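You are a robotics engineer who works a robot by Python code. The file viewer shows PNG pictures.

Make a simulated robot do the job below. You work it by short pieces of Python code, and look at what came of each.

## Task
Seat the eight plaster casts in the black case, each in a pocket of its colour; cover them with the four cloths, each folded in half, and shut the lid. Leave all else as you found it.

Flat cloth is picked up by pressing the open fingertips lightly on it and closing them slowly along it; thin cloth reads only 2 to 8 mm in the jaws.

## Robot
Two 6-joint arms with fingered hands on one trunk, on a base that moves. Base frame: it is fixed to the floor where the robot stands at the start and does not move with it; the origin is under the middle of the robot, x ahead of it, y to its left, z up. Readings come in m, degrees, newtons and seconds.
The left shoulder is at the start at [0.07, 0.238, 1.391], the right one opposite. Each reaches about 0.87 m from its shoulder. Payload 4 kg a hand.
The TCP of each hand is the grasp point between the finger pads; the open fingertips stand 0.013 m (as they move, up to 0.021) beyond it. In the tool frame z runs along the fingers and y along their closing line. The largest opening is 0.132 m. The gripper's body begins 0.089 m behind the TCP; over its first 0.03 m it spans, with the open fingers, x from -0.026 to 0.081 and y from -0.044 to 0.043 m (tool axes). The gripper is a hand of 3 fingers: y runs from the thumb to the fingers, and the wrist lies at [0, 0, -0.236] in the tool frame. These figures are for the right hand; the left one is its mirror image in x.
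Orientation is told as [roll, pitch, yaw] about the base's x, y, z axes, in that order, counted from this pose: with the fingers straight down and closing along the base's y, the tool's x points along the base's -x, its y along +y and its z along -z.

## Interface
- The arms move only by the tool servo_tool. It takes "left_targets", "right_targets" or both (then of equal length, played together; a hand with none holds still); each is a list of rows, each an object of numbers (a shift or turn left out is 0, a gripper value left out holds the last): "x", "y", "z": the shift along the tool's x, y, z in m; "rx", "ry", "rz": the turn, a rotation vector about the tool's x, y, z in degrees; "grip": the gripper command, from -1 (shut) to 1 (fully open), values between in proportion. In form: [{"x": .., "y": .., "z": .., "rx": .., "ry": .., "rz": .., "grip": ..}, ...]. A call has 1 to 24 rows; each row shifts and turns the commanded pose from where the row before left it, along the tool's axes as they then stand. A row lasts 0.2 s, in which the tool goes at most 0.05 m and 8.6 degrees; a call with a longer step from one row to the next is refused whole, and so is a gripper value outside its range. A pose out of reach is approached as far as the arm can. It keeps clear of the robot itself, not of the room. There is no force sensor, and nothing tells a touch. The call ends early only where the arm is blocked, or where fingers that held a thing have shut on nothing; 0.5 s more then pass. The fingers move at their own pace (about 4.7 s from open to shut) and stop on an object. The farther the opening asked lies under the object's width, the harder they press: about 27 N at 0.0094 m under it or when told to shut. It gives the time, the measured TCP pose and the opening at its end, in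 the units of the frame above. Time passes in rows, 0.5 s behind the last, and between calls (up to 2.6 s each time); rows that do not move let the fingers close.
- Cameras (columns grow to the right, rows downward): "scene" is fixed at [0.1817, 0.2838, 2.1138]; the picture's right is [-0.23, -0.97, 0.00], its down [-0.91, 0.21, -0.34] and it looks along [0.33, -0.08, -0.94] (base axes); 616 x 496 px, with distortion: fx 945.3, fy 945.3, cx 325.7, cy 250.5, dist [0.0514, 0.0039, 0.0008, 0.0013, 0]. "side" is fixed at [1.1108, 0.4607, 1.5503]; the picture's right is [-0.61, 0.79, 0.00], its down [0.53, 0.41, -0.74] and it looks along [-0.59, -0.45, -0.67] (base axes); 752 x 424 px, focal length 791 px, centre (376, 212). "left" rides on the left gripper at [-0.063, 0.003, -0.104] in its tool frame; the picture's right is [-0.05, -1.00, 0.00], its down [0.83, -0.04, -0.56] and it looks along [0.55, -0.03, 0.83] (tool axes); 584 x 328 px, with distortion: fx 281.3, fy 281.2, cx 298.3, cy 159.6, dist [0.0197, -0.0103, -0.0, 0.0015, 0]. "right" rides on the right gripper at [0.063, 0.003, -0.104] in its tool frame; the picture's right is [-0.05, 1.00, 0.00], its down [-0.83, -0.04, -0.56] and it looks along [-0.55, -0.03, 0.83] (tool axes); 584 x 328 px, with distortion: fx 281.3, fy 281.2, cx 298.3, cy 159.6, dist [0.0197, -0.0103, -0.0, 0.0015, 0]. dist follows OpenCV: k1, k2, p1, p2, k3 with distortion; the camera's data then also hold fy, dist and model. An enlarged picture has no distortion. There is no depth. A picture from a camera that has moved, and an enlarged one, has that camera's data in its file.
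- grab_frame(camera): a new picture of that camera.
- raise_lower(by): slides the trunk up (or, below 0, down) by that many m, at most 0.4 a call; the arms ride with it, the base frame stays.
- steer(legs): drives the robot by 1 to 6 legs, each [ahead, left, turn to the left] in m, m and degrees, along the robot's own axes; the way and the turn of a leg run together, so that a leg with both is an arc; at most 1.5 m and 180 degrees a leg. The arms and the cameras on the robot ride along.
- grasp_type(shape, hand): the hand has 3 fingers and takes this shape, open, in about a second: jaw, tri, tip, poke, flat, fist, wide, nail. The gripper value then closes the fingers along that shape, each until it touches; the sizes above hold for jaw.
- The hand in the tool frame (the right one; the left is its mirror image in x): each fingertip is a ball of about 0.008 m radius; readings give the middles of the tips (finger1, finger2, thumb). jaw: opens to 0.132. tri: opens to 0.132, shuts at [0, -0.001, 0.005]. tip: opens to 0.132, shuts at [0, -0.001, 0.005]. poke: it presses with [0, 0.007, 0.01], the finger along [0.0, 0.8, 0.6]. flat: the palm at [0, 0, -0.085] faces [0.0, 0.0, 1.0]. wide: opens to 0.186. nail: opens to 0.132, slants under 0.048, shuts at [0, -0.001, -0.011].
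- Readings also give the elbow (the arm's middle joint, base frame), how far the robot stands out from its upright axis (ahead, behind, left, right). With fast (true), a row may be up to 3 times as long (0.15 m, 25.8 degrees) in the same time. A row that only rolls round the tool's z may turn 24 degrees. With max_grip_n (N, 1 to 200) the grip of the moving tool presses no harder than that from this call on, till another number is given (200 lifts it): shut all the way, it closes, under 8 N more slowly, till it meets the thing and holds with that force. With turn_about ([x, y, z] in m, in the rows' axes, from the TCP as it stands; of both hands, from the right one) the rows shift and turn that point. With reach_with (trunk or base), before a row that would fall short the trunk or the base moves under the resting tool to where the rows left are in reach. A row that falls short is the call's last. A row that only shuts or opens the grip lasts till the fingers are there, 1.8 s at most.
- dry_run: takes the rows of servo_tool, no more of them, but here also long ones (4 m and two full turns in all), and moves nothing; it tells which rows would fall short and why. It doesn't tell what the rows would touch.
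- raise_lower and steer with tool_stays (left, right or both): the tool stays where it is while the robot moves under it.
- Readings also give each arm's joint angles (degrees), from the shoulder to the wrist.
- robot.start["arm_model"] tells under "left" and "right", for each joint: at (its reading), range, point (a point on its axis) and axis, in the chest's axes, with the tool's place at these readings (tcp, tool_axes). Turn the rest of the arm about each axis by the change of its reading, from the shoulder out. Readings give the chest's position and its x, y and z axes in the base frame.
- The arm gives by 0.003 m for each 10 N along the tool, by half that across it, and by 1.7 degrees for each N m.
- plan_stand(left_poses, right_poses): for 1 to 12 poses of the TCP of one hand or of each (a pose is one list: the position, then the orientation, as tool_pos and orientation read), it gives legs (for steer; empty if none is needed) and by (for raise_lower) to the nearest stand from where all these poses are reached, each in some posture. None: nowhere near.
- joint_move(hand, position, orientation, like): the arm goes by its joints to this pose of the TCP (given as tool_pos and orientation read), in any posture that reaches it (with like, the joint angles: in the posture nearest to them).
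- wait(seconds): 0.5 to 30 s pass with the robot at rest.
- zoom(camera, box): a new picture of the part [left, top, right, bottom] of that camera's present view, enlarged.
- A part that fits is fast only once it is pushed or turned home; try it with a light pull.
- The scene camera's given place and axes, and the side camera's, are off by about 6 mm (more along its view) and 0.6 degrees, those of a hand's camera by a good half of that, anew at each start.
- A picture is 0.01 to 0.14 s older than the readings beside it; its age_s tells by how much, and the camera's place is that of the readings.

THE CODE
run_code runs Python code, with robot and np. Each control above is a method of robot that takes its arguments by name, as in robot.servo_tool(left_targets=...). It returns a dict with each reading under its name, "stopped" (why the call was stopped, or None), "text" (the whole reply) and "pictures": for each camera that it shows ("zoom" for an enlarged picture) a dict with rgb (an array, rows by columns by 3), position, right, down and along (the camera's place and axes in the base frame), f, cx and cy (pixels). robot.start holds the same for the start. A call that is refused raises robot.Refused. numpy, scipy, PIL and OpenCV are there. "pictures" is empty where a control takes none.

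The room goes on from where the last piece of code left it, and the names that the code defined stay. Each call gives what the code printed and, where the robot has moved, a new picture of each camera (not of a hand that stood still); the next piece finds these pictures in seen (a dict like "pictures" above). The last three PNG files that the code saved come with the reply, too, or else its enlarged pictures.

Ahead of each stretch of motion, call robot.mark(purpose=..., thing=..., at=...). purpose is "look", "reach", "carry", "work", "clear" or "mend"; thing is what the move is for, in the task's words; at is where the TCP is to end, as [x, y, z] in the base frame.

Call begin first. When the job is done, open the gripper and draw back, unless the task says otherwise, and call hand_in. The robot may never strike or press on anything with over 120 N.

Request:
begin()

```text
The code runs in /workdir/runs/start0.
t: 0.0
left_tool_pos: [0.4485, 0.446, 1.1846]
left_orientation: [0.0, -0.1, 0.1]
left_gripper_width: 0.1317
left_shape: jaw
left_fingertips: [[-0.0118, 0.075, 0.0052], [0.0123, 0.0742, 0.005], [-0.0002, -0.0759, 0.0037]]
left_joint angles: [-19.9, 127.3, 0.0, 106.5, 120.9, -60.6, 105.1]
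left_elbow: [0.164, 0.493, 1.564]
right_tool_pos: [0.6156, -0.0862, 1.0867]
right_orientation: [-0.1, 0.0, -0.1]
right_gripper_width: 0.1317
right_shape: jaw
right_fingertips: [[0.0123, 0.0739, 0.0053], [-0.0119, 0.074, 0.005], [0.0007, -0.0754, 0.004]]
right_joint angles: [49.0, -18.4, 0.0, 66.0, -13.3, -115.7, -81.7]
right_elbow: [0.319, -0.137, 1.214]
trunk travel left (down, up): [-0.837, 0.103]
robot x, y, heading: [0.0029, 0.0003, 0.0]
stands out: [0.66, 0.24, 0.57, 0.3]
chest position: [0.004, 0.0019, 1.3906]
chest axes: [[1.0, 0.0, -0.0029], [0.0, 1.0, -0.0014], [0.0029, 0.0014, 1.0]]
at 0 s; pictures: scene, right, left, side
```

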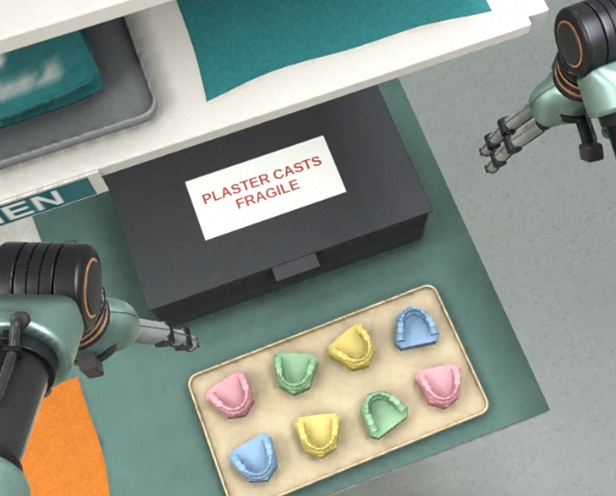

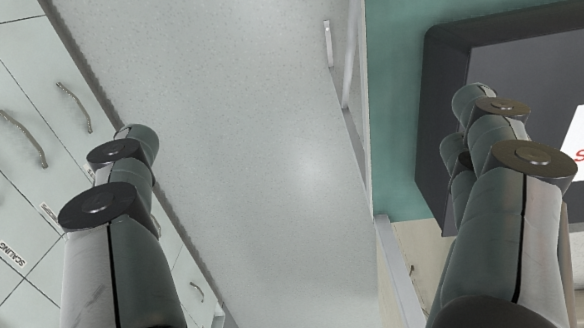

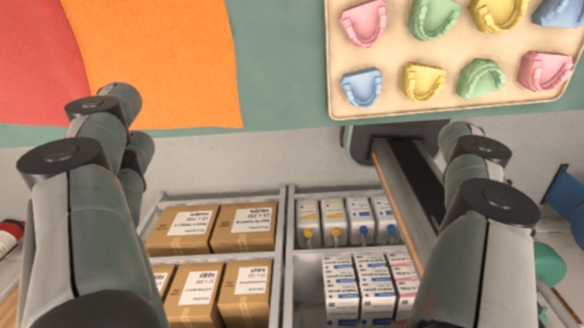

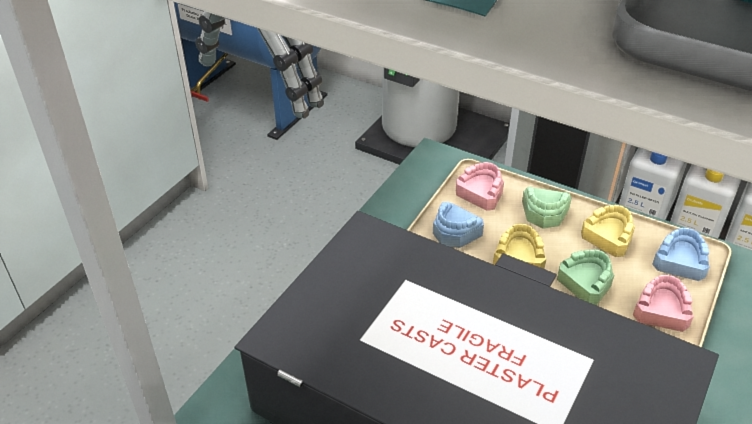

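```python
import json, os
from PIL import Image
s=robot.start
print(s.keys())
for k,v in s.items():
    if k not in('pictures','text'): print(k, v)
for c,p in s['pictures'].items():
    print(c,{k:(v if k!='rgb' else v.shape) for k,v in p.items()})
print(os.getcwd(), os.listdir('.'))
print([m for m in dir(robot) if not m.startswith('_')])
```

```text
dict_keys(['stopped', 'text', 't', 'left_tool_pos', 'left_orientation', 'left_gripper_width', 'left_shape', 'left_fingertips', 'left_joint angles', 'left_elbow', 'right_tool_pos', 'right_orientation', 'right_gripper_width', 'right_shape', 'right_fingertips', 'right_joint angles', 'right_elbow', 'trunk travel left (down, up)', 'robot x, y, heading', 'stands out', 'chest position', 'chest axes', 'pictures', 'arm_model'])
stopped None
t 0.0
left_tool_pos [0.4485, 0.446, 1.1846]
left_orientation [0.0, -0.1, 0.1]
left_gripper_width 0.1317
left_shape jaw
left_fingertips [[-0.0118, 0.075, 0.0052], [0.0123, 0.0742, 0.005], [-0.0002, -0.0759, 0.0037]]
left_joint angles [-19.9, 127.3, 0.0, 106.5, 120.9, -60.6, 105.1]
left_elbow [0.164, 0.493, 1.564]
right_tool_pos [0.6156, -0.0862, 1.0867]
right_orientation [-0.1, 0.0, -0.1]
right_gripper_width 0.1317
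right_shape jaw
right_fingertips [[0.0123, 0.0739, 0.0053], [-0.0119, 0.074, 0.005], [0.0007, -0.0754, 0.004]]
right_joint angles [49.0, -18.4, 0.0, 66.0, -13.3, -115.7, -81.7]
right_elbow [0.319, -0.137, 1.214]
trunk travel left (down, up) [-0.837, 0.103]
robot x, y, heading [0.0029, 0.0003, 0.0]
stands out [0.66, 0.24, 0.57, 0.3]
chest position [0.004, 0.0019, 1.3906]
chest axes [[1.0, 0.0, -0.0029], [0.0, 1.0, -0.0014], [0.0029, 0.0014, 1.0]]
arm_model {'left': {'at': [-19.85, 127.32, 0.0, 106.5, 120.9, -60.58, 105.13], 'range': [[-66.0, 170.0], [-23.0, 147.0], [0.0, 0.0], [2.0, 144.0], [-164.0, 164.0], [-115.0, 115.0], [-172.0, 172.0]], 'point': [[0.066, 0.1659, 0.0009], [0.066, 0.2357, 0.001], [0.0857, 0.3121, 0.056], [0.1597, 0.4904, 0.1742], [0.2588, 0.4905, 0.1387], [0.44, 0.4421, 0.0346], [0.4404, 0.4423, -0.0204]], 'axis': [[0.0, -1.0, -0.0014], [0.9415, 0.0005, -0.3369], [0.0, 0.0, 0.0], [-0.2679, 0.6073, -0.7479], [-0.8447, 0.2252, 0.4855], [-0.2599, -0.9656, -0.0043], [-0.0074, -0.0024, 1.0]], 'slides': [False, False, False, False, False, False, False], 'tcp': [0.4418, 0.4427, -0.2017], 'tool_axes': [[-1.0, -0.001, -0.0074], [-0.0011, 1.0, 0.0024], [0.0074, 0.0024, -1.0]]}, 'right': {'at': [48.98, -18.37, 0.0, 65.97, -13.34, -115.66, -81.74], 'range': [[-66.0, 170.0], [-23.0, 147.0], [0.0, 0.0], [2.0, 144.0], [-164.0, 164.0], [-115.0, 115.0], [-172.0, 172.0]], 'point': [[0.066, -0.1698, 0.0004], [0.066, -0.2396, 0.0003], [0.1351, -0.2092, -0.0594], [0.3157, -0.1384, -0.1759], [0.4172, -0.1168, -0.1578], [0.608, -0.0894, -0.0638], [0.6083, -0.0894, -0.1188]], 'axis': [[0.0, -1.0, -0.0014], [-0.6541, 0.0011, -0.7564], [0.0, 0.0, 0.0], [0.2383, -0.9488, -0.2074], [0.8897, 0.1277, 0.4383], [0.1421, -0.9899, 0.0], [0.0058, 0.0009, -1.0]], 'slides': [False, False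, False, False, False, False, False], 'tcp': [0.6094, -0.0892, -0.3002], 'tool_axes': [[-1.0, 0.0016, -0.0058], [0.0016, 1.0, 0.0009], [0.0058, 0.0009, -1.0]]}}
scene {'position': array([0.1817, 0.2838, 2.1138]), 'right': array([-0.2265, -0.974 ,  0.    ]), 'down': array([-0.9148,  0.2127, -0.3434]), 'along': array([ 0.3345, -0.0778, -0.9392]), 'f': 945.3, 'cx': 325.7, 'cy': 250.5, 'fy': 945.3, 'dist': array([0.0514, 0.0039, 0.0008, 0.0013, 0.    ]), 'model': 'radial', 'age_s': 0.129, 'rgb': (496, 616, 3)}
right {'position': array([ 0.5528, -0.0825,  1.19  ]), 'right': array([ 0.0544,  0.9986, -0.001 ]), 'down': array([ 0.8302, -0.0447,  0.5556]), 'along': array([ 0.5547, -0.031 , -0.8314]), 'f': 281.3, 'cx': 298.3, 'cy': 159.6, 'fy': 281.2, 'dist': array([ 0.0197, -0.0103, -0.    ,  0.0015,  0.    ]), 'model': 'radial', 'age_s': 0.128, 'rgb': (328, 584, 3)}
left {'position': array([0.5108, 0.4491, 1.2879]), 'right': array([ 5.230e-02, -9.986e-01, -4.000e-04]), 'down': array([-0.8318, -0.0438,  0.5533]), 'along': array([-0.5526, -0.0286, -0.833 ]), 'f': 281.3, 'cx': 298.3, 'cy': 159.6, 'fy': 281.2, 'dist': array([ 0.0197, -0.0103, -0.    ,  0.0015,  0.    ]), 'model': 'radial', 'age_s': 0.101, 'rgb': (328, 584, 3)}
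side {'position': array([1.1108, 0.4607, 1.5503]), 'right': array([-0.6097,  0.7927,  0.    ]), 'down': array([ 0.5308,  0.4083, -0.7427]), 'along': array([-0.5887, -0.4528, -0.6696]), 'f': 791.2, 'cx': 376.0, 'cy': 212.0, 'age_s': 0.122, 'rgb': (424, 752, 3)}
/workdir/runs/start0 ['now.json', '.link', '.new', '.mark', '.shown', 'printed.txt', 'pics']
['Refused', 'start']
at 0 s; pictures: none, as the robot has not moved
```

```python
import cv2
from scipy.spatial.transform import Rotation as Rot
np.set_printoptions(precision=4,suppress=True,linewidth=160)
def ray(p,u,v):
    f=p['f'];fy=p.get('fy',f)
    if 'dist' in p and p['dist'] is not None and np.any(p['dist']):
        K=np.array([[f,0,p['cx']],[0,fy,p['cy']],[0,0,1.]])
        x,y=cv2.undistortPoints(np.array([[[u,v]]],float),K,np.array(p['dist'],float))[0,0]
    else: x,y=(u-p['cx'])/f,(v-p['cy'])/fy
    d=np.array(p['along'])+x*np.array(p['right'])+y*np.array(p['down'])
    return np.array(p['position']),d/np.linalg.norm(d)
def onz(p,u,v,z):
    o,d=ray(p,u,v); return o+d*(z-o[2])/d[2]
def proj(p,P):
    P=np.atleast_2d(P)-np.array(p['position'])
    c=np.stack([P@p['right'],P@p['down'],P@p['along']],1)
    f=p['f'];fy=p.get('fy',f)
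    K=np.array([[f,0,p['cx']],[0,fy,p['cy']],[0,0,1.]])
    d=np.array(p['dist'],float) if 'dist' in p and p['dist'] is not None else np.zeros(5)
    return cv2.projectPoints(c,np.zeros(3),np.zeros(3),K,d)[0][:,0]
def tri(*obs):
    A=np.zeros((3,3));b=np.zeros(3);rs=[]
    for p,u,v in obs:
        o,d=ray(p,u,v);M=np.eye(3)-np.outer(d,d);A+=M;b+=M@o;rs.append((o,M))
    X=np.linalg.solve(A,b)
    return X,[round(float(np.linalg.norm(M@(X-o))),4) for o,M in rs]
def save(p,name,scale=1):
    im=Image.fromarray(np.asarray(p['rgb'] if isinstance(p,dict) else p).astype(np.uint8))
    if scale!=1: im=im.resize((int(im.width*scale),int(im.height*scale)),Image.LANCZOS)
    im.save(name)
def zoom(cam,box):
    r=robot.zoom(camera=cam,box=box); return r['pictures']['zoom']
S0=robot.start['pictures']
z1=zoom('scene',[170,260,500,496]); z2=zoom('scene',[80,60,450,340]); z3=zoom('side',[400,130,752,360])
for z in (z1,z2,z3): print({k:(v if k!='rgb' else v.shape) for k,v in z.items()})
```

```text
{'position': array([0.1817, 0.2838, 2.1138]), 'right': array([-0.2265, -0.974 ,  0.    ]), 'down': array([-0.9148,  0.2127, -0.3434]), 'along': array([ 0.3345, -0.0778, -0.9392]), 'f': 1767.6, 'cx': 290.8, 'cy': 12.7, 'age_s': 0.129, 'rgb': (500, 616, 3)}
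{'position': array([0.1817, 0.2838, 2.1138]), 'right': array([-0.2265, -0.974 ,  0.    ]), 'down': array([-0.9148,  0.2127, -0.3434]), 'along': array([ 0.3345, -0.0778, -0.9392]), 'f': 1577.1, 'cx': 408.8, 'cy': 334.2, 'age_s': 0.129, 'rgb': (500, 616, 3)}
{'position': array([1.1108, 0.4607, 1.5503]), 'right': array([-0.6097,  0.7927,  0.    ]), 'down': array([ 0.5308,  0.4083, -0.7427]), 'along': array([-0.5887, -0.4528, -0.6696]), 'f': 1458.6, 'cx': 58.9, 'cy': 151.2, 'age_s': 0.122, 'rgb': (424, 752, 3)}
at 0 s; pictures: 002_zoom.png, 003_zoom.png, 004_zoom.png
```

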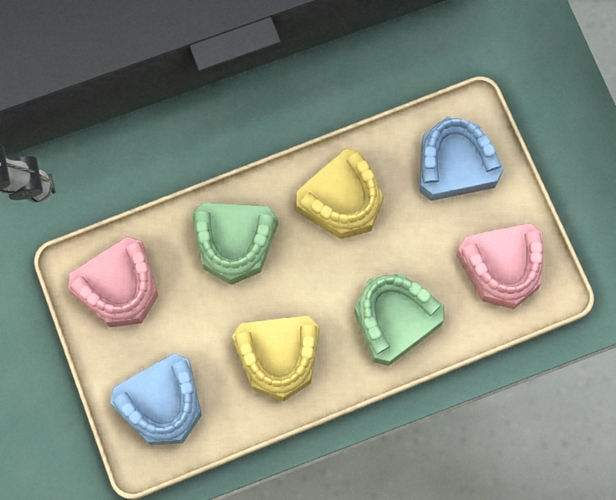

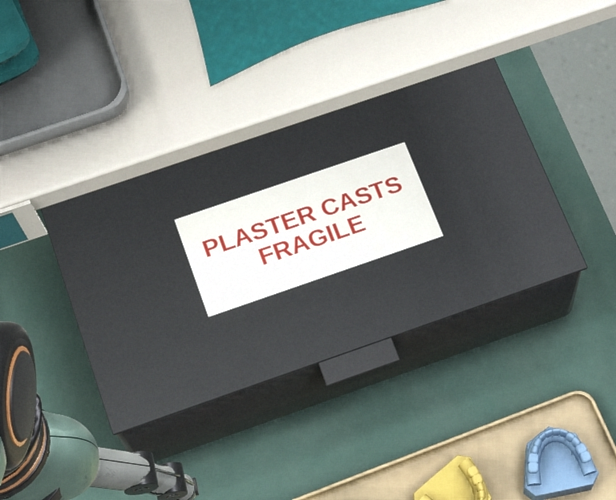

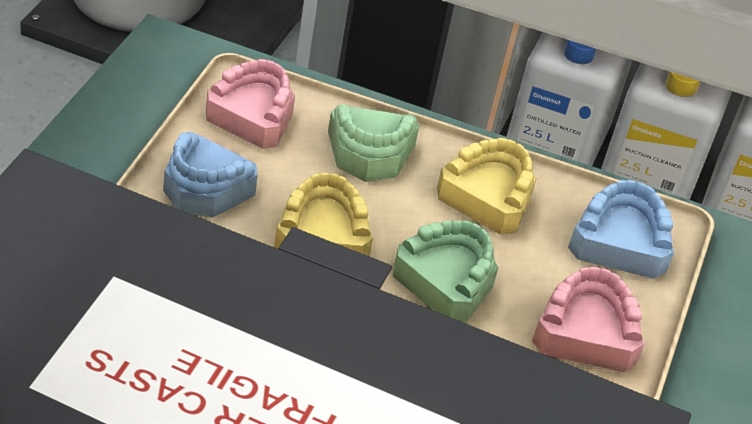

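```python
sc,sd,L0,R0=S0['scene'],S0['side'],S0['left'],S0['right']
print('table corner front right',tri((sc,549,410),(sd,424,139)))
print('lid front right',tri((z2,587,268),(sd,359,211)))
print('lid front left',tri((z2,112,433),(sd,718,355)))
print('label', tri((z2,443,236),(sd,406,280)),tri((z2,405,142),(sd,360,341)),tri((z2,208,317),(sd,593,360)))
print('tab',tri((z2,399,359),(z3,294,228)),tri((z2,327,386),(z3,392,266)),tri((z2,393,337),(z3,280,249)),tri((z2,319,362),(z3,379,289)))
print('tray corner',tri((z1,590,310),(z3,217,56)))
save(sc,'a.png',2);save(sd,'b.png',2);save(L0,'c.png',2)
```

```text
table corner front right (array([ 0.34  , -0.0507,  0.8635]), [0.0054, 0.0054])
lid front right (array([0.6094, 0.0452, 0.9681]), [0.0054, 0.0054])
lid front left (array([0.563 , 0.43  , 0.9671]), [0.0044, 0.0044])
label (array([0.6622, 0.1482, 0.9684]), [0.0047, 0.0047]) (array([0.7502, 0.1588, 0.9669]), [0.0049, 0.0049]) (array([0.6382, 0.3418, 0.9675]), [0.0043, 0.0043])
tab (array([0.57  , 0.2059, 0.968 ]), [0.0053, 0.0053]) (array([0.5619, 0.264 , 0.9672]), [0.0048, 0.0048]) (array([0.5885, 0.2071, 0.9674]), [0.0061, 0.0061]) (array([0.582 , 0.2663, 0.9676]), [0.0052, 0.0052])
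tray corner (array([0.3581, 0.0284, 0.8721]), [0.0024, 0.0024])
at 0 s; pictures: a.png, b.png, c.png
```

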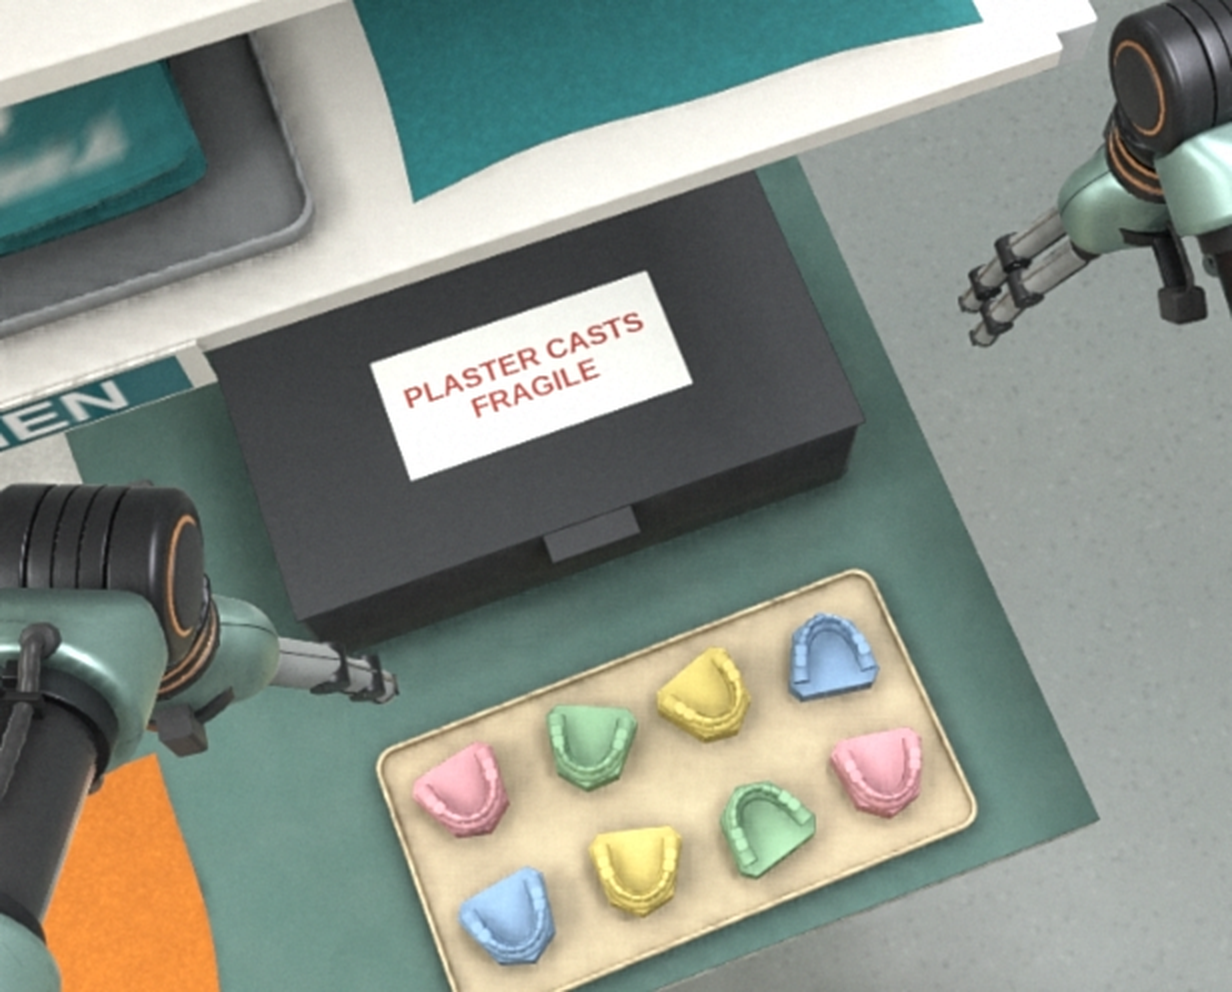

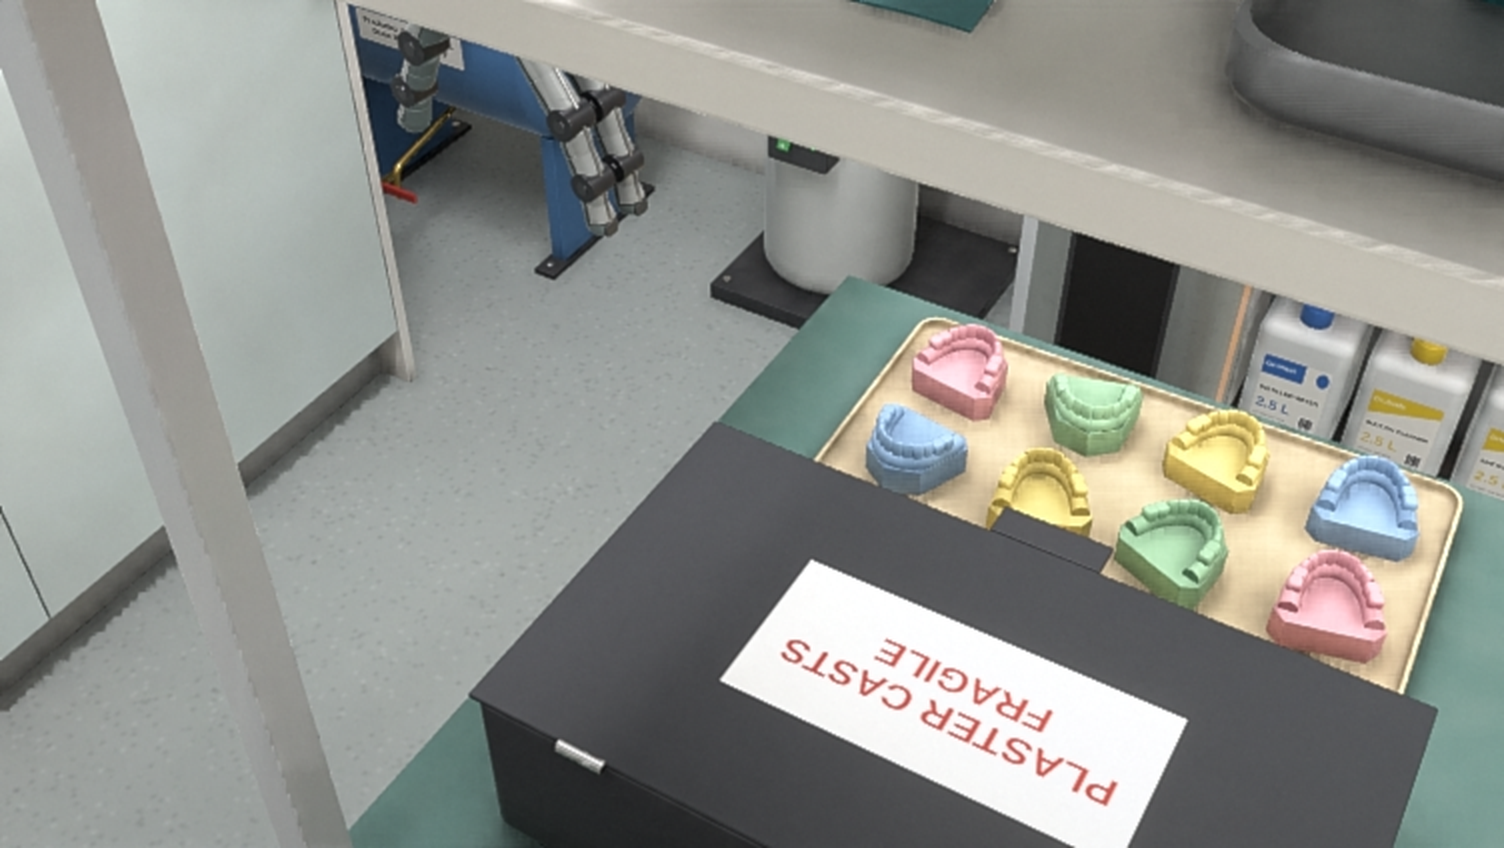

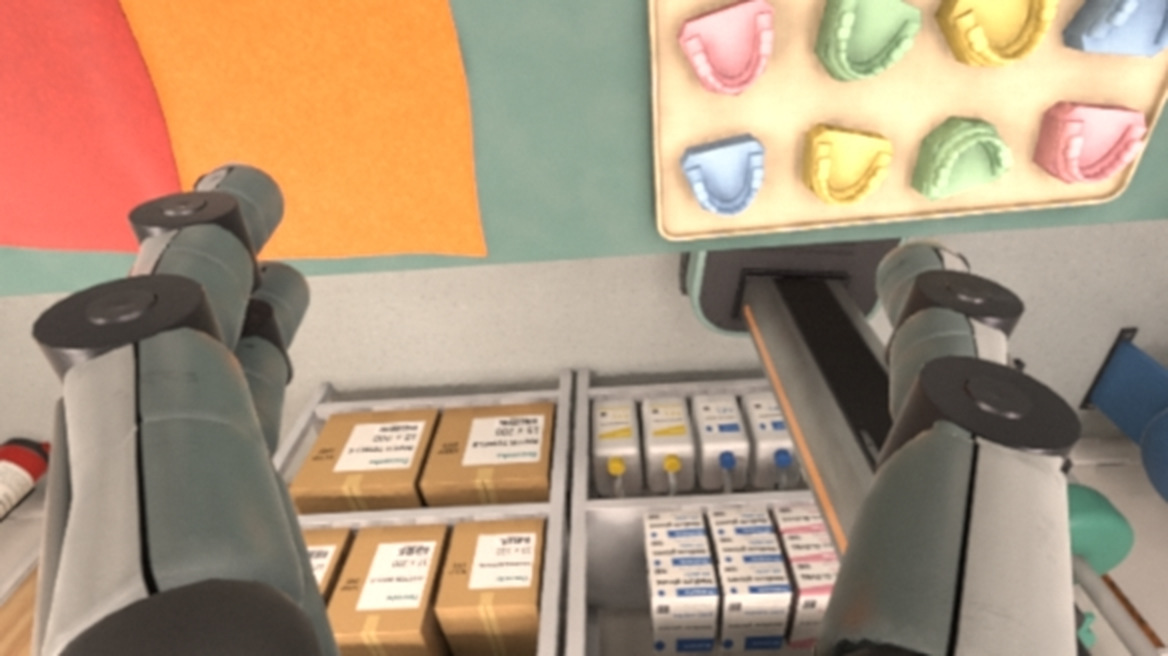

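```python
print('teal corner',tri((sc,207,101),(sd,486,15)))
for uv in [(0,188),(100,175),(528,30),(530,18),(548,10)]:
    for z in (1.30,1.35,1.38): print(uv,z,onz(sc,*uv,z))
for uv in [(176,2),(752,170)]:
    for z in (1.30,1.35,1.38): print('sd',uv,z,onz(sd,*uv,z))
print('lid back right',onz(sd,235,348,0.9675),'hinge',onz(sd,279,373,0.9675),onz(sd,301,383,0.9675))
print('orange',onz(L0,243,127,0.864),onz(L0,225,0,0.864),onz(L0,62,0,.864),onz(L0,90,95,.864),onz(L0,0,123,.864), onz(sc,78,377,.864))
z4=zoom('scene',[0,0,308,248]);z5=zoom('scene',[0,248,308,496]);z6=zoom('right',[292,0,584,328])
```

```text
teal corner (array([0.6734, 0.2606, 1.288 ]), [0.0369, 0.0369])
(0, 188) 1.3 [0.6011 0.4988 1.3   ]
(0, 188) 1.35 [0.5754 0.4856 1.35  ]
(0, 188) 1.38 [0.5599 0.4777 1.38  ]
(100, 175) 1.3 [0.5935 0.4063 1.3   ]
(100, 175) 1.35 [0.5682 0.3988 1.35  ]
(100, 175) 1.38 [0.553  0.3943 1.38  ]
(528, 30) 1.3 [ 0.6538 -0.0328  1.3   ]
(528, 30) 1.35 [ 0.6248 -0.0134  1.35  ]
(528, 30) 1.38 [ 0.6074 -0.0017  1.38  ]
(530, 18) 1.3 [ 0.6667 -0.0388  1.3   ]
(530, 18) 1.35 [ 0.6369 -0.019   1.35  ]
(530, 18) 1.38 [ 0.619  -0.0071  1.38  ]
(548, 10) 1.3 [ 0.6715 -0.059   1.3   ]
(548, 10) 1.35 [ 0.6414 -0.0379  1.35  ]
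(548, 10) 1.38 [ 0.6233 -0.0253  1.38  ]
sd (176, 2) 1.3 [0.8059 0.0573 1.3   ]
sd (176, 2) 1.35 [0.8668 0.1378 1.35  ]
sd (176, 2) 1.38 [0.9034 0.1862 1.38  ]
sd (752, 170) 1.3 [0.7507 0.4219 1.3   ]
sd (752, 170) 1.35 [0.8226 0.4296 1.35  ]
sd (752, 170) 1.38 [0.8658 0.4343 1.38  ]
lid back right [0.8266 0.0777 0.9675] hinge [0.8225 0.1292 0.9675] [0.8186 0.152  0.9675]
orange [0.2904 0.5308 0.864 ] [0.4751 0.5437 0.864 ] [0.4636 0.7568 0.864 ] [0.3335 0.7662 0.864 ] [0.2763 0.9327 0.864 ] [0.5265 0.5437 0.864 ]
at 0 s; pictures: 005_zoom.png, 006_zoom.png, 007_zoom.png
```

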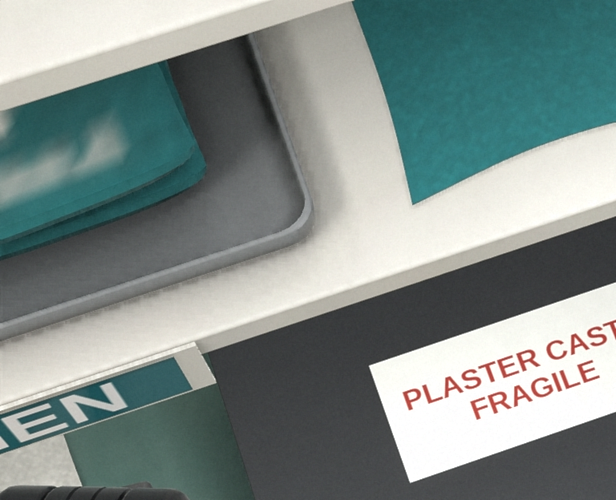

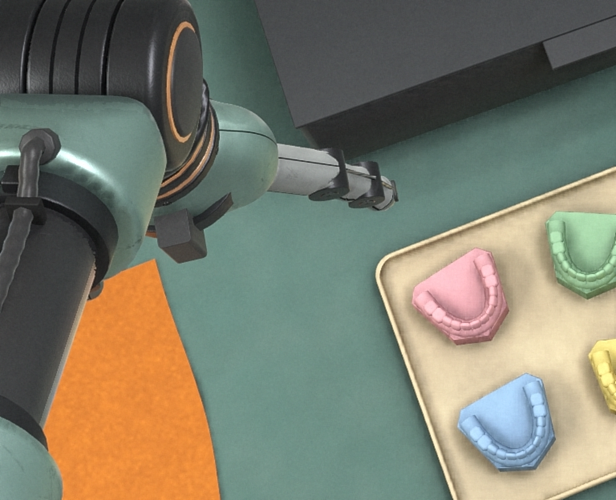

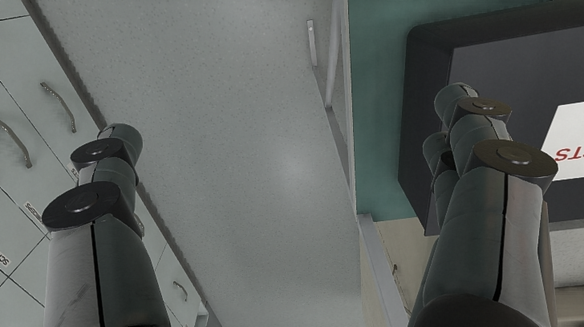

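```python
# table frame
a=onz(sc,549,410,0.8635); b=onz(sc,335,494,0.8635); c=onz(sc,398,79,0.8635)
print(a,b,c, np.degrees(np.arctan2(*(b-a)[[1,0]])), np.degrees(np.arctan2(*(c-a)[[1,0]])))
print(onz(L0,0,147,.8635),onz(L0,320,127,.8635),onz(L0,583,109,.8635))
for z in (1.28,1.30,1.32,1.34,1.36,1.38,1.40):
    print(z,'cloth sc',onz(sc,207,101,z)[:2],onz(sc,177,0,z)[:2],'sd',onz(sd,486,15,z)[:2],'| tray sc',onz(z4,313,205,z+.02)[:2],onz(z4,250,35,z+.02)[:2],'sd',onz(sd,617,15,z+.02)[:2])
z7=zoom('side',[400,0,752,200]); z8=zoom('scene',[440,0,616,142]); z9=zoom('side',[0,0,376,212])
AM=robot.start['arm_model']
def fk(h,q,chest=np.eye(4),pts=False):
    m=AM[h];T=chest.copy();P=[];A=[]
    for i in range(7):
        ax=np.array(m['axis'][i]);p=np.array(m['point'][i])
        P.append(T[:3,:3]@p+T[:3,3]);A.append(T[:3,:3]@ax)
        if i==2: continue
        R=Rot.from_rotvec(ax/np.linalg.norm(ax)*np.radians(q[i]-m['at'][i])).as_matrix()
        M=np.eye(4);M[:3,:3]=R;M[:3,3]=p-R@p;T=T@M
    E=np.eye(4);E[:3,:3]=Rot.from_matrix(np.array(m['tool_axes']).T).as_matrix();E[:3,3]=m['tcp']
    return (T@E,np.array(P),np.array(A)) if pts else T@E
def chestT(r):
    T=np.eye(4);T[:3,:3]=Rot.from_matrix(np.array(r['chest axes']).T).as_matrix();T[:3,3]=r['chest position'];return T
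for h in('left','right'):
    T,P,A=fk(h,robot.start[h+'_joint angles'],chestT(robot.start),True);print(T);print(P)
    T,P,A=fk(h,[0]*7,np.eye(4),True);print('zero');print(T);print(np.c_[P,A])
```

```text
[ 0.342  -0.056   0.8635] [0.3005 0.244  0.8635] [0.8701 0.012  0.8635] 97.87710005047698 7.338378786400542
[0.2282 0.9579 0.8635] [0.2969 0.4016 0.8635] [ 0.3502 -0.0144  0.8635]
1.28 cloth sc [0.6598 0.294 ] [0.7826 0.3022] sd [0.6615 0.2129] | tray sc [0.6585 0.341 ] [0.7608 0.3557] sd [0.6426 0.2991]
1.3 cloth sc [0.6483 0.2937] [0.7682 0.3018] sd [0.6948 0.2313] | tray sc [0.6468 0.3396] [0.7465 0.3539] sd [0.68  0.312]
1.32 cloth sc [0.6368 0.2935] [0.7538 0.3014] sd [0.728  0.2496] | tray sc [0.6351 0.3382] [0.7323 0.3522] sd [0.7174 0.3249]
1.34 cloth sc [0.6254 0.2932] [0.7394 0.3009] sd [0.7612 0.2679] | tray sc [0.6234 0.3368] [0.7181 0.3504] sd [0.7548 0.3378]
1.36 cloth sc [0.6139 0.293 ] [0.7249 0.3005] sd [0.7945 0.2863] | tray sc [0.6117 0.3354] [0.7038 0.3486] sd [0.7923 0.3507]
1.38 cloth sc [0.6024 0.2927] [0.7105 0.3   ] sd [0.8277 0.3046] | tray sc [0.5999 0.334 ] [0.6896 0.3469] sd [0.8297 0.3636]
1.4 cloth sc [0.591  0.2925] [0.6961 0.2996] sd [0.861  0.3229] | tray sc [0.5882 0.3326] [0.6754 0.3451] sd [0.8671 0.3766]
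[[-1.     -0.0006  0.0033  0.4449]
 [-0.0006  1.      0.0008  0.4443]
 [-0.0033  0.0008 -1.      1.1866]
 [ 0.      0.      0.      1.    ]]
[[0.07   0.1678 1.3911]
 [0.07   0.2376 1.3911]
 [0.0899 0.3141 1.4459]
 [0.1643 0.4926 1.5635]
 [0.2633 0.4927 1.5276]
 [0.4441 0.4441 1.4229]
 [0.4443 0.4442 1.3679]]
zero
[[-0.0001  1.      0.0029  0.0686]
 [ 1.      0.0001  0.0013  0.2367]
 [ 0.0013  0.0029 -1.     -0.8713]
 [ 0.      0.      0.      1.    ]]
[[ 0.066   0.1659  0.0009  0.     -1.     -0.0014]
 [ 0.066   0.2357  0.001   1.      0.      0.0028]
 [ 0.0663  0.2358 -0.0952  0.      0.      0.    ]
 [ 0.0969  0.2361 -0.3195  0.0001 -1.     -0.0014]
 [ 0.0673  0.2362 -0.4205 -0.0029 -0.0014  1.    ]
 [ 0.0679  0.2364 -0.635   0.0001 -1.     -0.0014]
 [ 0.0681  0.2365 -0.69   -0.0029 -0.0013  1.    ]]
[[-1.      0.0017  0.003   0.6125]
 [ 0.0017  1.      0.0005 -0.0873]
 [-0.003   0.0005 -1.      1.0892]
 [ 0.      0.      0.      1.    ]]
[[ 0.07   -0.1679  1.391 ]
 [ 0.07   -0.2377  1.391 ]
 [ 0.1389 -0.2073  1.3311]
 [ 0.3192 -0.1366  1.2141]
 [ 0.4207 -0.1149  1.232 ]
 [ 0.6117 -0.0874  1.3256]
 [ 0.6119 -0.0874  1.2706]]
zero
[[ 0.      1.      0.003   0.0686]
 [ 1.     -0.      0.0014 -0.2385]
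 [ 0.0014  0.003  -1.     -0.8721]
 [ 0.      0.      0.      1.    ]]
[[ 0.066  -0.1698  0.0004  0.     -1.     -0.0014]
 [ 0.066  -0.2396  0.0003 -1.      0.     -0.0029]
 [ 0.0663 -0.2395 -0.0959  0.      0.      0.    ]
 [ 0.0969 -0.2392 -0.3201 -0.     -1.     -0.0013]
 [ 0.0672 -0.239  -0.4212  0.003   0.0013 -1.    ]
 [ 0.0679 -0.2387 -0.6357 -0.     -1.     -0.0013]
 [ 0.068  -0.2387 -0.6907  0.003   0.0014 -1.    ]]
at 0 s; pictures: 008_zoom.png, 009_zoom.png, 010_zoom.png
```

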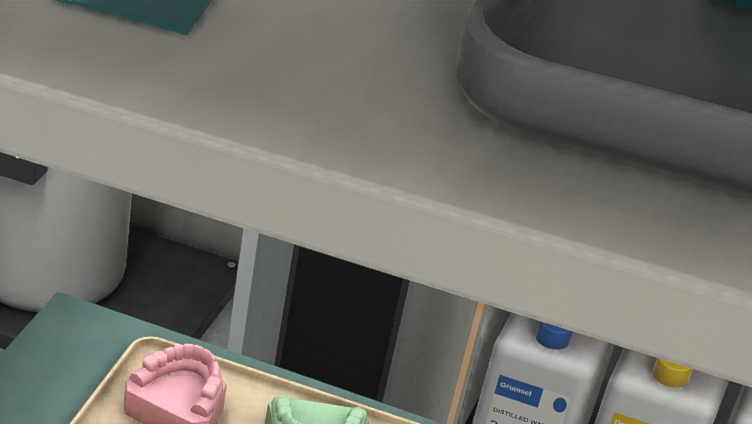

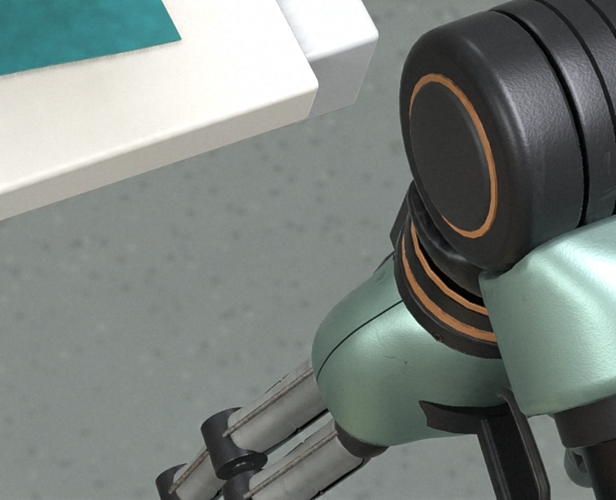

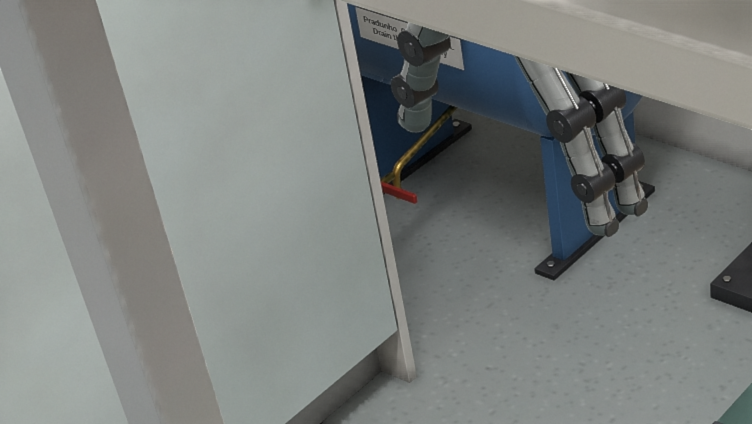

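```python
za=zoom('right',[280,0,470,130]); zb=zoom('left',[320,100,480,200]); zc=zoom('right',[330,160,520,328])
for z in (0.1,0.2,0.3): print(z,onz(L0,345,128,z),onz(L0,350,160,z),onz(L0,448,122,z))
print(onz(R0,327,20,0.02),onz(R0,330,68,0.02),onz(R0,345,108,0.02))
```

```text
0.1 [-0.0871  0.198   0.1   ] [-0.2659  0.1466  0.1   ] [-0.0322 -0.2719  0.1   ]
0.2 [-0.0368  0.2192  0.2   ] [-0.2005  0.1721  0.2   ] [ 0.0135 -0.2112  0.2   ]
0.3 [0.0135 0.2403 0.3   ] [-0.1351  0.1976  0.3   ] [ 0.0592 -0.1505  0.3   ]
[0.7114 0.0149 0.02  ] [0.8893 0.028  0.02  ] [1.0688 0.0963 0.02  ]
at 0 s; pictures: 011_zoom.png, 012_zoom.png, 013_zoom.png
```

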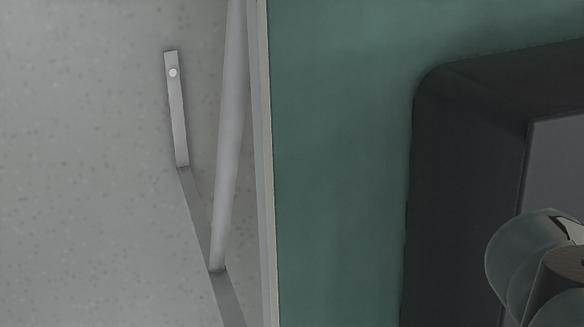

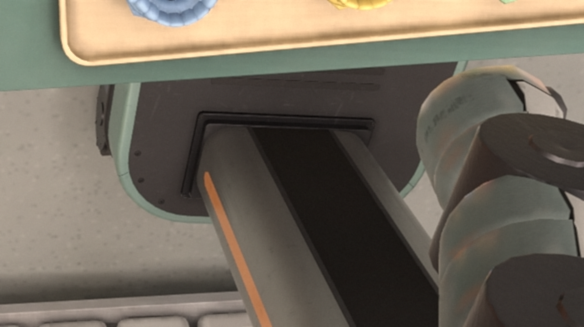

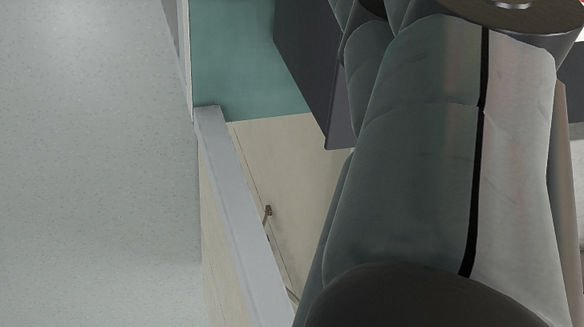

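```python
from scipy.optimize import least_squares
TH=np.radians(7.2)
U=np.array([np.cos(TH),np.sin(TH),0]);V=np.array([-np.sin(TH),np.cos(TH),0]);Z=np.array([0,0,1.])
RT=np.stack([U,V,Z],1)
def W(u,v,z): return u*U+v*V+z*Z
def Tb(P): return np.asarray(P)@RT
RD=np.diag([-1.,1,-1])
def ori2R(o): return Rot.from_euler('xyz',o,degrees=True).as_matrix()@RD
def R2ori(R): return Rot.from_matrix(R@RD.T).as_euler('xyz',degrees=True)
def rot(ax,deg): return Rot.from_rotvec(np.asarray(ax,float)/np.linalg.norm(ax)*np.radians(deg)).as_matrix()
def HR(yaw=0,fwd=0,side=0):
    # hand down, turned by yaw (table frame); fwd: fingers lean toward +u; side: fingers lean toward +v
    return rot(U,side)@rot(V,-fwd)@rot(Z,yaw)@RT@RD
JI=[0,1,3,4,5,6]
def ik(h,p,R,q0,chest,iters=60):
    q=np.array(q0,float)
    for k in range(iters):
        T,P,A=fk(h,q,chest,True)
        e=np.r_[p-T[:3,3],0.3*Rot.from_matrix(R@T[:3,:3].T).as_rotvec()]
        if np.linalg.norm(e)<2e-5: break
        J=np.stack([np.r_[np.cross(A[i],T[:3,3]-P[i]),0.3*A[i]] for i in JI],1)
        dq=np.linalg.solve(J.T@J+1e-5*np.eye(6),J.T@e)
        m=np.abs(dq).max()
        if m>0.3: dq*=0.3/m
        q[JI]+=np.degrees(dq)
    return q,np.linalg.norm(e)
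def margin(h,q):
    r=np.array(AM[h]['range']);return np.minimum(q-r[:,0],r[:,1]-q)[JI].min()
def allik(h,p,R,chest,n=24):
    rng=np.random.default_rng(0);r=np.array(AM[h]['range']);out=[]
    for i in range(n):
        q,e=ik(h,p,R,rng.uniform(r[:,0],r[:,1]),chest)
        q=(q+180)%360-180
        if e<1e-3 and margin(h,q)>-8 and not any(np.abs(q-o).max()<2 for o in out): out.append(q)
    return out
ST=robot.start; CH=chestT(ST)
print('tab',Tb([[0.57,0.2059,0.968],[0.5619,0.264,0.9672]]),'lid',Tb([[0.6094,0.0452,0.9681],[0.563,0.43,0.9671],[0.8266,0.0777,0.9675]]))
print('shelf edge',Tb(onz(sc,100,168,1.385)),Tb(onz(sc,528,22,1.385)),Tb(onz(sc,530,30,1.36)))
q0=np.array(ST['left_joint angles'])
for p,R in [(W(.50,.17,1.02),HR(0,70)),(W(.595,.17,.937),HR(0,75)),(W(.84,.17,1.16),HR(0,75))]:
    for q in allik('left',p,R,CH): print(Tb(p),q.round(0),margin('left',q).round(0))
```

```text
tab [[0.5913 0.1328 0.968 ]
 [0.5906 0.1915 0.9672]] lid [[ 0.6103 -0.0315  0.9681]
 [ 0.6125  0.356   0.9671]
 [ 0.8298 -0.0265  0.9675]]
shelf edge [0.6017 0.3197 1.385 ] [ 0.6074 -0.0789  1.385 ] [ 0.6123 -0.0887  1.36  ]
[0.5  0.17 1.02] [-30. -12.   0. 125. 169.  25. -89.] -5.0
[0.5  0.17 1.02] [-30. -12.   0. 125. -11. -25.  91.] 11.0
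[0.595 0.17  0.937] [-12.  -4.   0.  94. 132.  10. -45.] 19.0
[0.595 0.17  0.937] [-12.  -4.   0.  94. -48. -10. 135.] 19.0
[0.84 0.17 1.16] [ 35.   1.   0.  74. 169.  35. -79.] -5.0
[0.84 0.17 1.16] [ 35.   1.   0.  74. -11. -35. 101.] 24.0
at 0 s; pictures: none, as the robot has not moved
```

```python
def showjm(h,q0,q1,chest,n=11):
    for t in np.linspace(0,1,n):
        T,P,A=fk(h,q0+(q1-q0)*t,chest,True)
        print(round(t,2),'tcp',Tb(T[:3,3]).round(3),'wrist',Tb(P[5]).round(3),'elbow',Tb(P[3]).round(3))
p1,R1=W(.52,.175,1.01),HR(0,62)
q1,e=ik('left',p1,R1,[-30,-12,0,125,-11,-25,91],CH);print(q1,e)
showjm('left',q0,q1,CH)
HU,HZ=0.830,0.966
q=q1
for th,r in [(-3,.229),(5,.229),(15,.215),(30,.205),(50,.205),(70,.205),(90,.205),(100,.205)]:
    t=np.radians(th);c=W(HU-r*np.cos(t)-.011*np.sin(t),.165,HZ+r*np.sin(t)-.011*np.cos(t))
    R=HR(0,65)
    q,e=ik('left',c-R@[-.012,0,.005],R,q,CH);T,P,A=fk('left',q,CH,True);print(th,q.round(0),round(e,4),Tb(P[5]).round(3))
print(R2ori(R1),p1)
```

```text
[-23.2058  -8.6613   0.     124.87   -11.13   -39.3684  93.3511] 1.7478872269555903e-08
0.0 tcp [0.497 0.385 1.187] wrist [0.496 0.385 1.423] elbow [0.225 0.468 1.563]
0.1 tcp [0.494 0.396 1.133] wrist [0.478 0.41  1.368] elbow [0.208 0.509 1.502]
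0.2 tcp [0.491 0.391 1.08 ] wrist [0.456 0.42  1.312] elbow [0.186 0.534 1.433]
0.3 tcp [0.49  0.372 1.034] wrist [0.432 0.416 1.259] elbow [0.16  0.542 1.362]
0.4 tcp [0.491 0.343 0.997] wrist [0.408 0.4   1.211] elbow [0.132 0.532 1.292]
0.5 tcp [0.495 0.308 0.972] wrist [0.385 0.373 1.171] elbow [0.102 0.504 1.228]
0.6 tcp [0.5  0.27 0.96] wrist [0.363 0.339 1.14 ] elbow [0.073 0.462 1.172]
0.7 tcp [0.507 0.235 0.96 ] wrist [0.344 0.299 1.12 ] elbow [0.046 0.405 1.128]
0.8 tcp [0.513 0.207 0.97 ] wrist [0.329 0.256 1.11 ] elbow [0.024 0.339 1.099]
0.9 tcp [0.518 0.186 0.988] wrist [0.318 0.214 1.111] elbow [0.007 0.266 1.085]
1.0 tcp [0.52  0.175 1.01 ] wrist [0.311 0.175 1.121] elbow [-0.003  0.191  1.088]
-3 [-11.  -5.   0.  99. -19. -24. 106.] 0.0 [0.378 0.165 1.034]
5 [-11.  -6.   0. 106. -16. -30. 101.] 0.0 [0.377 0.165 1.066]
15 [ -8.  -6.   0. 109. -14. -36.  99.] 0.0 [0.396 0.165 1.102]
30 [ -1.  -5.   0. 111. -12. -45.  97.] 0.0 [0.423 0.165 1.15 ]
50 [  9.  -4.   0. 110. -11. -54.  96.] 0.0 [0.466 0.165 1.207]
70 [ 22.  -2.   0. 100.  -9. -57.  97.] 0.0 [0.526 0.165 1.246]
90 [ 34.   0.   0.  83.  -8. -53.  98.] 0.0 [0.595 0.165 1.262]
100 [ 41.   1.   0.  72.  -8. -48.  99.] 0.0 [0.631 0.165 1.261]
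[  0.  -62.    7.2] [0.494  0.2388 1.01  ]
at 0 s; pictures: none, as the robot has not moved
```

```python
from scipy.spatial.transform import Slerp
ST=dict(robot.start)
def upd(r):
    for k,v in r.items():
        if k not in('pictures',): ST[k]=v
    if r.get('stopped'): print('STOPPED:',r['stopped'])
    return r
def pose(h): return np.array(ST[h+'_tool_pos']),ori2R(ST[h+'_orientation'])
def st(h=None):
    for k in ([h] if h else ['left','right']):
        p,R=pose(k);print(k,'T',Tb(p).round(4),'ori',ST[k+'_orientation'],'w',ST[k+'_gripper_width'],'q',ST[k+'_joint angles'])
    print('t',ST['t'],'base',ST['robot x, y, heading'],'chest',ST['chest position'])
FO=np.array([-.012,.074,.005])
RL=HR(-18,0)  # placeholder
RL=rot(Z,-18)@HR(0,65)
c=W(.545,.165,1.0)
p1=c-RL@FO
q1,e=ik('left',p1,RL,q1,CH);print(q1,e,Tb(p1))
showjm('left',q0,q1,CH)
q=q1
for th,r in [(-3,.229),(5,.229),(15,.215),(30,.205),(50,.205),(70,.205),(90,.205),(100,.205)]:
    t=np.radians(th);c=W(HU-r*np.cos(t)-.011*np.sin(t),.165,HZ+r*np.sin(t)-.011*np.cos(t))
    q,e=ik('left',c-RL@FO,RL,q,CH);T,P,A=fk('left',q,CH,True);print(th,q.round(0),round(e,4),Tb(P[5]).round(3))
```

```text
[-23.7934 -10.9459   0.     119.5997  16.7026 -34.1822  60.3638] 5.822382486549712e-08 [0.513  0.0976 0.9912]
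0.0 tcp [0.497 0.385 1.187] wrist [0.496 0.385 1.423] elbow [0.225 0.468 1.563]
0.1 tcp [0.494 0.389 1.133] wrist [0.479 0.412 1.368] elbow [0.208 0.51  1.5  ]
0.2 tcp [0.489 0.378 1.081] wrist [0.457 0.426 1.31 ] elbow [0.185 0.535 1.431]
0.3 tcp [0.485 0.355 1.034] wrist [0.434 0.424 1.254] elbow [0.159 0.542 1.358]
0.4 tcp [0.483 0.321 0.996] wrist [0.409 0.41  1.202] elbow [0.129 0.53  1.288]
0.5 tcp [0.482 0.281 0.968] wrist [0.385 0.383 1.158] elbow [0.099 0.502 1.223]
0.6 tcp [0.484 0.237 0.952] wrist [0.363 0.347 1.122] elbow [0.069 0.457 1.168]
0.7 tcp [0.489 0.193 0.948] wrist [0.343 0.304 1.098] elbow [0.042 0.398 1.125]
0.8 tcp [0.496 0.154 0.955] wrist [0.327 0.257 1.084] elbow [0.019 0.33  1.097]
0.9 tcp [0.504 0.122 0.97 ] wrist [0.316 0.209 1.082] elbow [0.002 0.255 1.085]
1.0 tcp [0.513 0.098 0.991] wrist [0.309 0.164 1.091] elbow [-0.007  0.179  1.091]
-3 [-13.  -6.   0. 101.  20. -26.  62.] 0.0 [0.366 0.164 1.034]
5 [-13.  -7.   0. 107.  16. -31.  65.] 0.0 [0.365 0.164 1.066]
15 [-10.  -7.   0. 111.  13. -38.  69.] 0.0 [0.384 0.164 1.102]
30 [ -3.  -6.   0. 113.  10. -47.  73.] 0.0 [0.411 0.164 1.15 ]
50 [  7.  -5.   0. 112.   9. -56.  77.] 0.0 [0.454 0.164 1.207]
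70 [ 20.  -2.   0. 103.  10. -59.  79.] 0.0 [0.514 0.164 1.246]
90 [ 32.  -0.   0.  86.  12. -55.  78.] 0.0 [0.583 0.164 1.262]
100 [ 39.   0.   0.  75.  13. -50.  77.] 0.0 [0.619 0.164 1.261]
at 0 s; pictures: none, as the robot has not moved
```

```python
c=W(.545,.165,1.02); p1=c-RL@FO
q1,e=ik('left',p1,RL,q1,CH)
robot.mark(purpose='reach',thing='the tab of the lid of the black case',at=list(map(float,W(.60,.165,.945)-RL@FO)))
r=upd(robot.joint_move(hand='left',position=[float(x) for x in p1],orientation=[float(x) for x in R2ori(RL)],like=[float(x) for x in q1]))
print(r['text']); st()
```

```text
Traceback (most recent call last):
  File "code10", line 5, in <module>
    r=upd(robot.joint_move(hand='left',position=[float(x) for x in p1],orientation=[float(x) for x in R2ori(RL)],like=[float(x) for x in q1]))
          ~~~~~~~~~~~~~~~~^^^^^^^^^^^^^^^^^^^^^^^^^^^^^^^^^^^^^^^^^^^^^^^^^^^^^^^^^^^^^^^^^^^^^^^^^^^^^^^^^^^^^^^^^^^^^^^^^^^^^^^^^^^^^^^^^^^
Refused: it found no way there; nothing moved
at 0 s; pictures: scene, side
```

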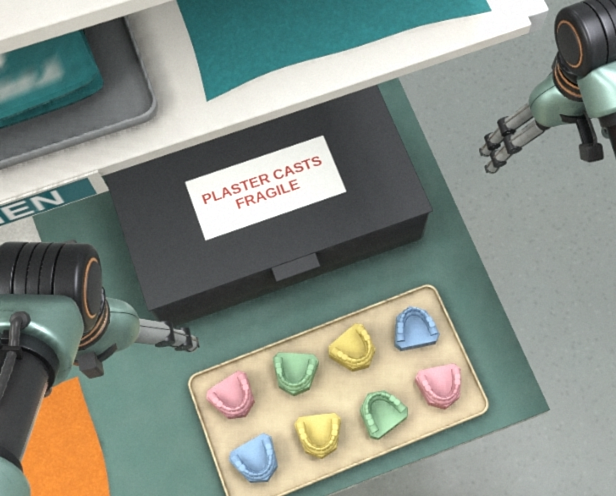

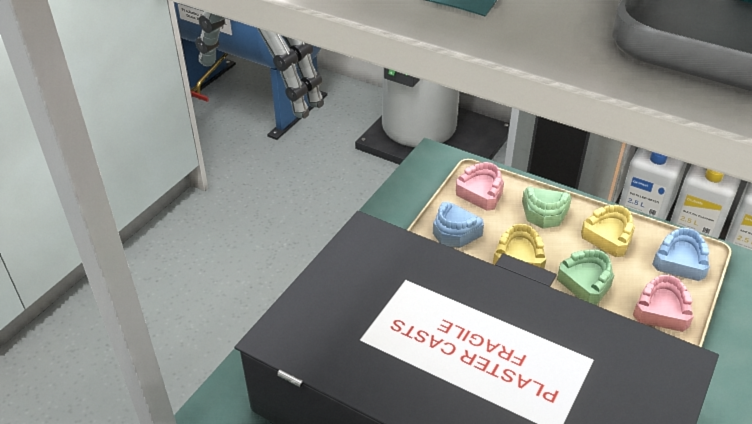

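```python
def row(pa,Ra,pb,Rb):
    d=Ra.T@(pb-pa);w=np.degrees(Rot.from_matrix(Ra.T@Rb).as_rotvec())
    return dict(x=float(d[0]),y=float(d[1]),z=float(d[2]),rx=float(w[0]),ry=float(w[1]),rz=float(w[2]))
pa,Ra=pose('left')
print(robot.dry_run(left_targets=[row(pa,Ra,p1,RL)])['text'])
print(robot.plan_stand(left_poses=[[float(x) for x in np.r_[p1,R2ori(RL)]]])['text'])
```

```text
left hand would fall short: row 1 (row 1: joint 6 at its end (1 is at the shoulder); short by 0.194 m and 38.0 degrees; the last pose is in reach with the trunk moved by 0.1 m; with reach_with the robot looks for a place from which the rows are in reach)
left fingertips at the last pose, as now bent (base frame): [[0.518, 0.231, 1.021], [0.508, 0.233, 1.0], [0.485, 0.086, 1.011]]
legs: []
by: 0.1
at 0 s; pictures: scene, side
```

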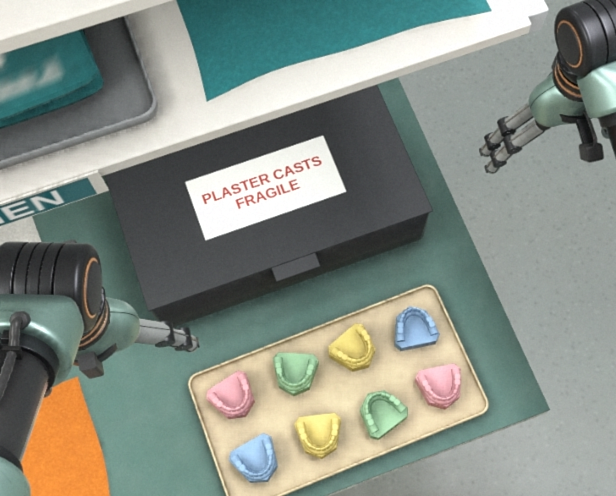

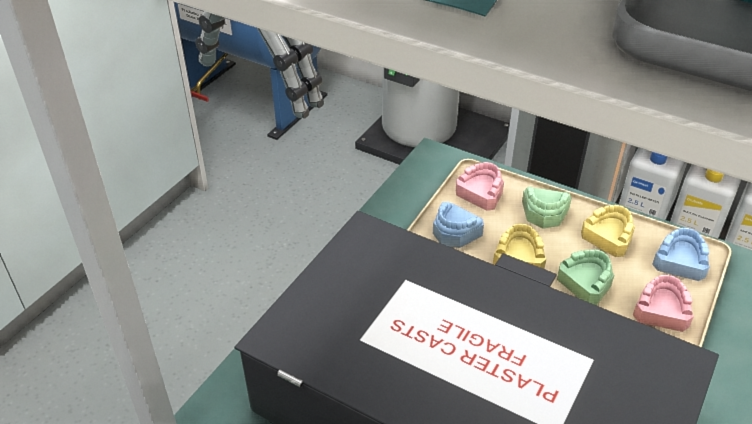

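```python
import time
def ok(h,T):
    r=robot.plan_stand(**{h+'_poses':[[float(x) for x in np.r_[T[:3,3],R2ori(T[:3,:3])]]]})
    return (r.get('legs')==[] and abs(r.get('by') or 0)<1e-6), r
t0=time.time()
for a in (-45,-25,-10,10,30):
    out=[]
    for b in (-20,-15,-10,-5,0):
        o,r=ok('left',fk('left',[a,b,0,100,0,-50,90],CH)); out.append(int(o))
    print(a,out,round(time.time()-t0,1))
```

```text
-45 [0, 0, 0, 1, 1] 0.5
-25 [0, 0, 0, 1, 1] 1.0
-10 [0, 0, 0, 1, 1] 1.5
10 [0, 0, 0, 1, 1] 2.0
30 [0, 0, 1, 1, 1] 2.5
at 0 s; pictures: scene, side
```

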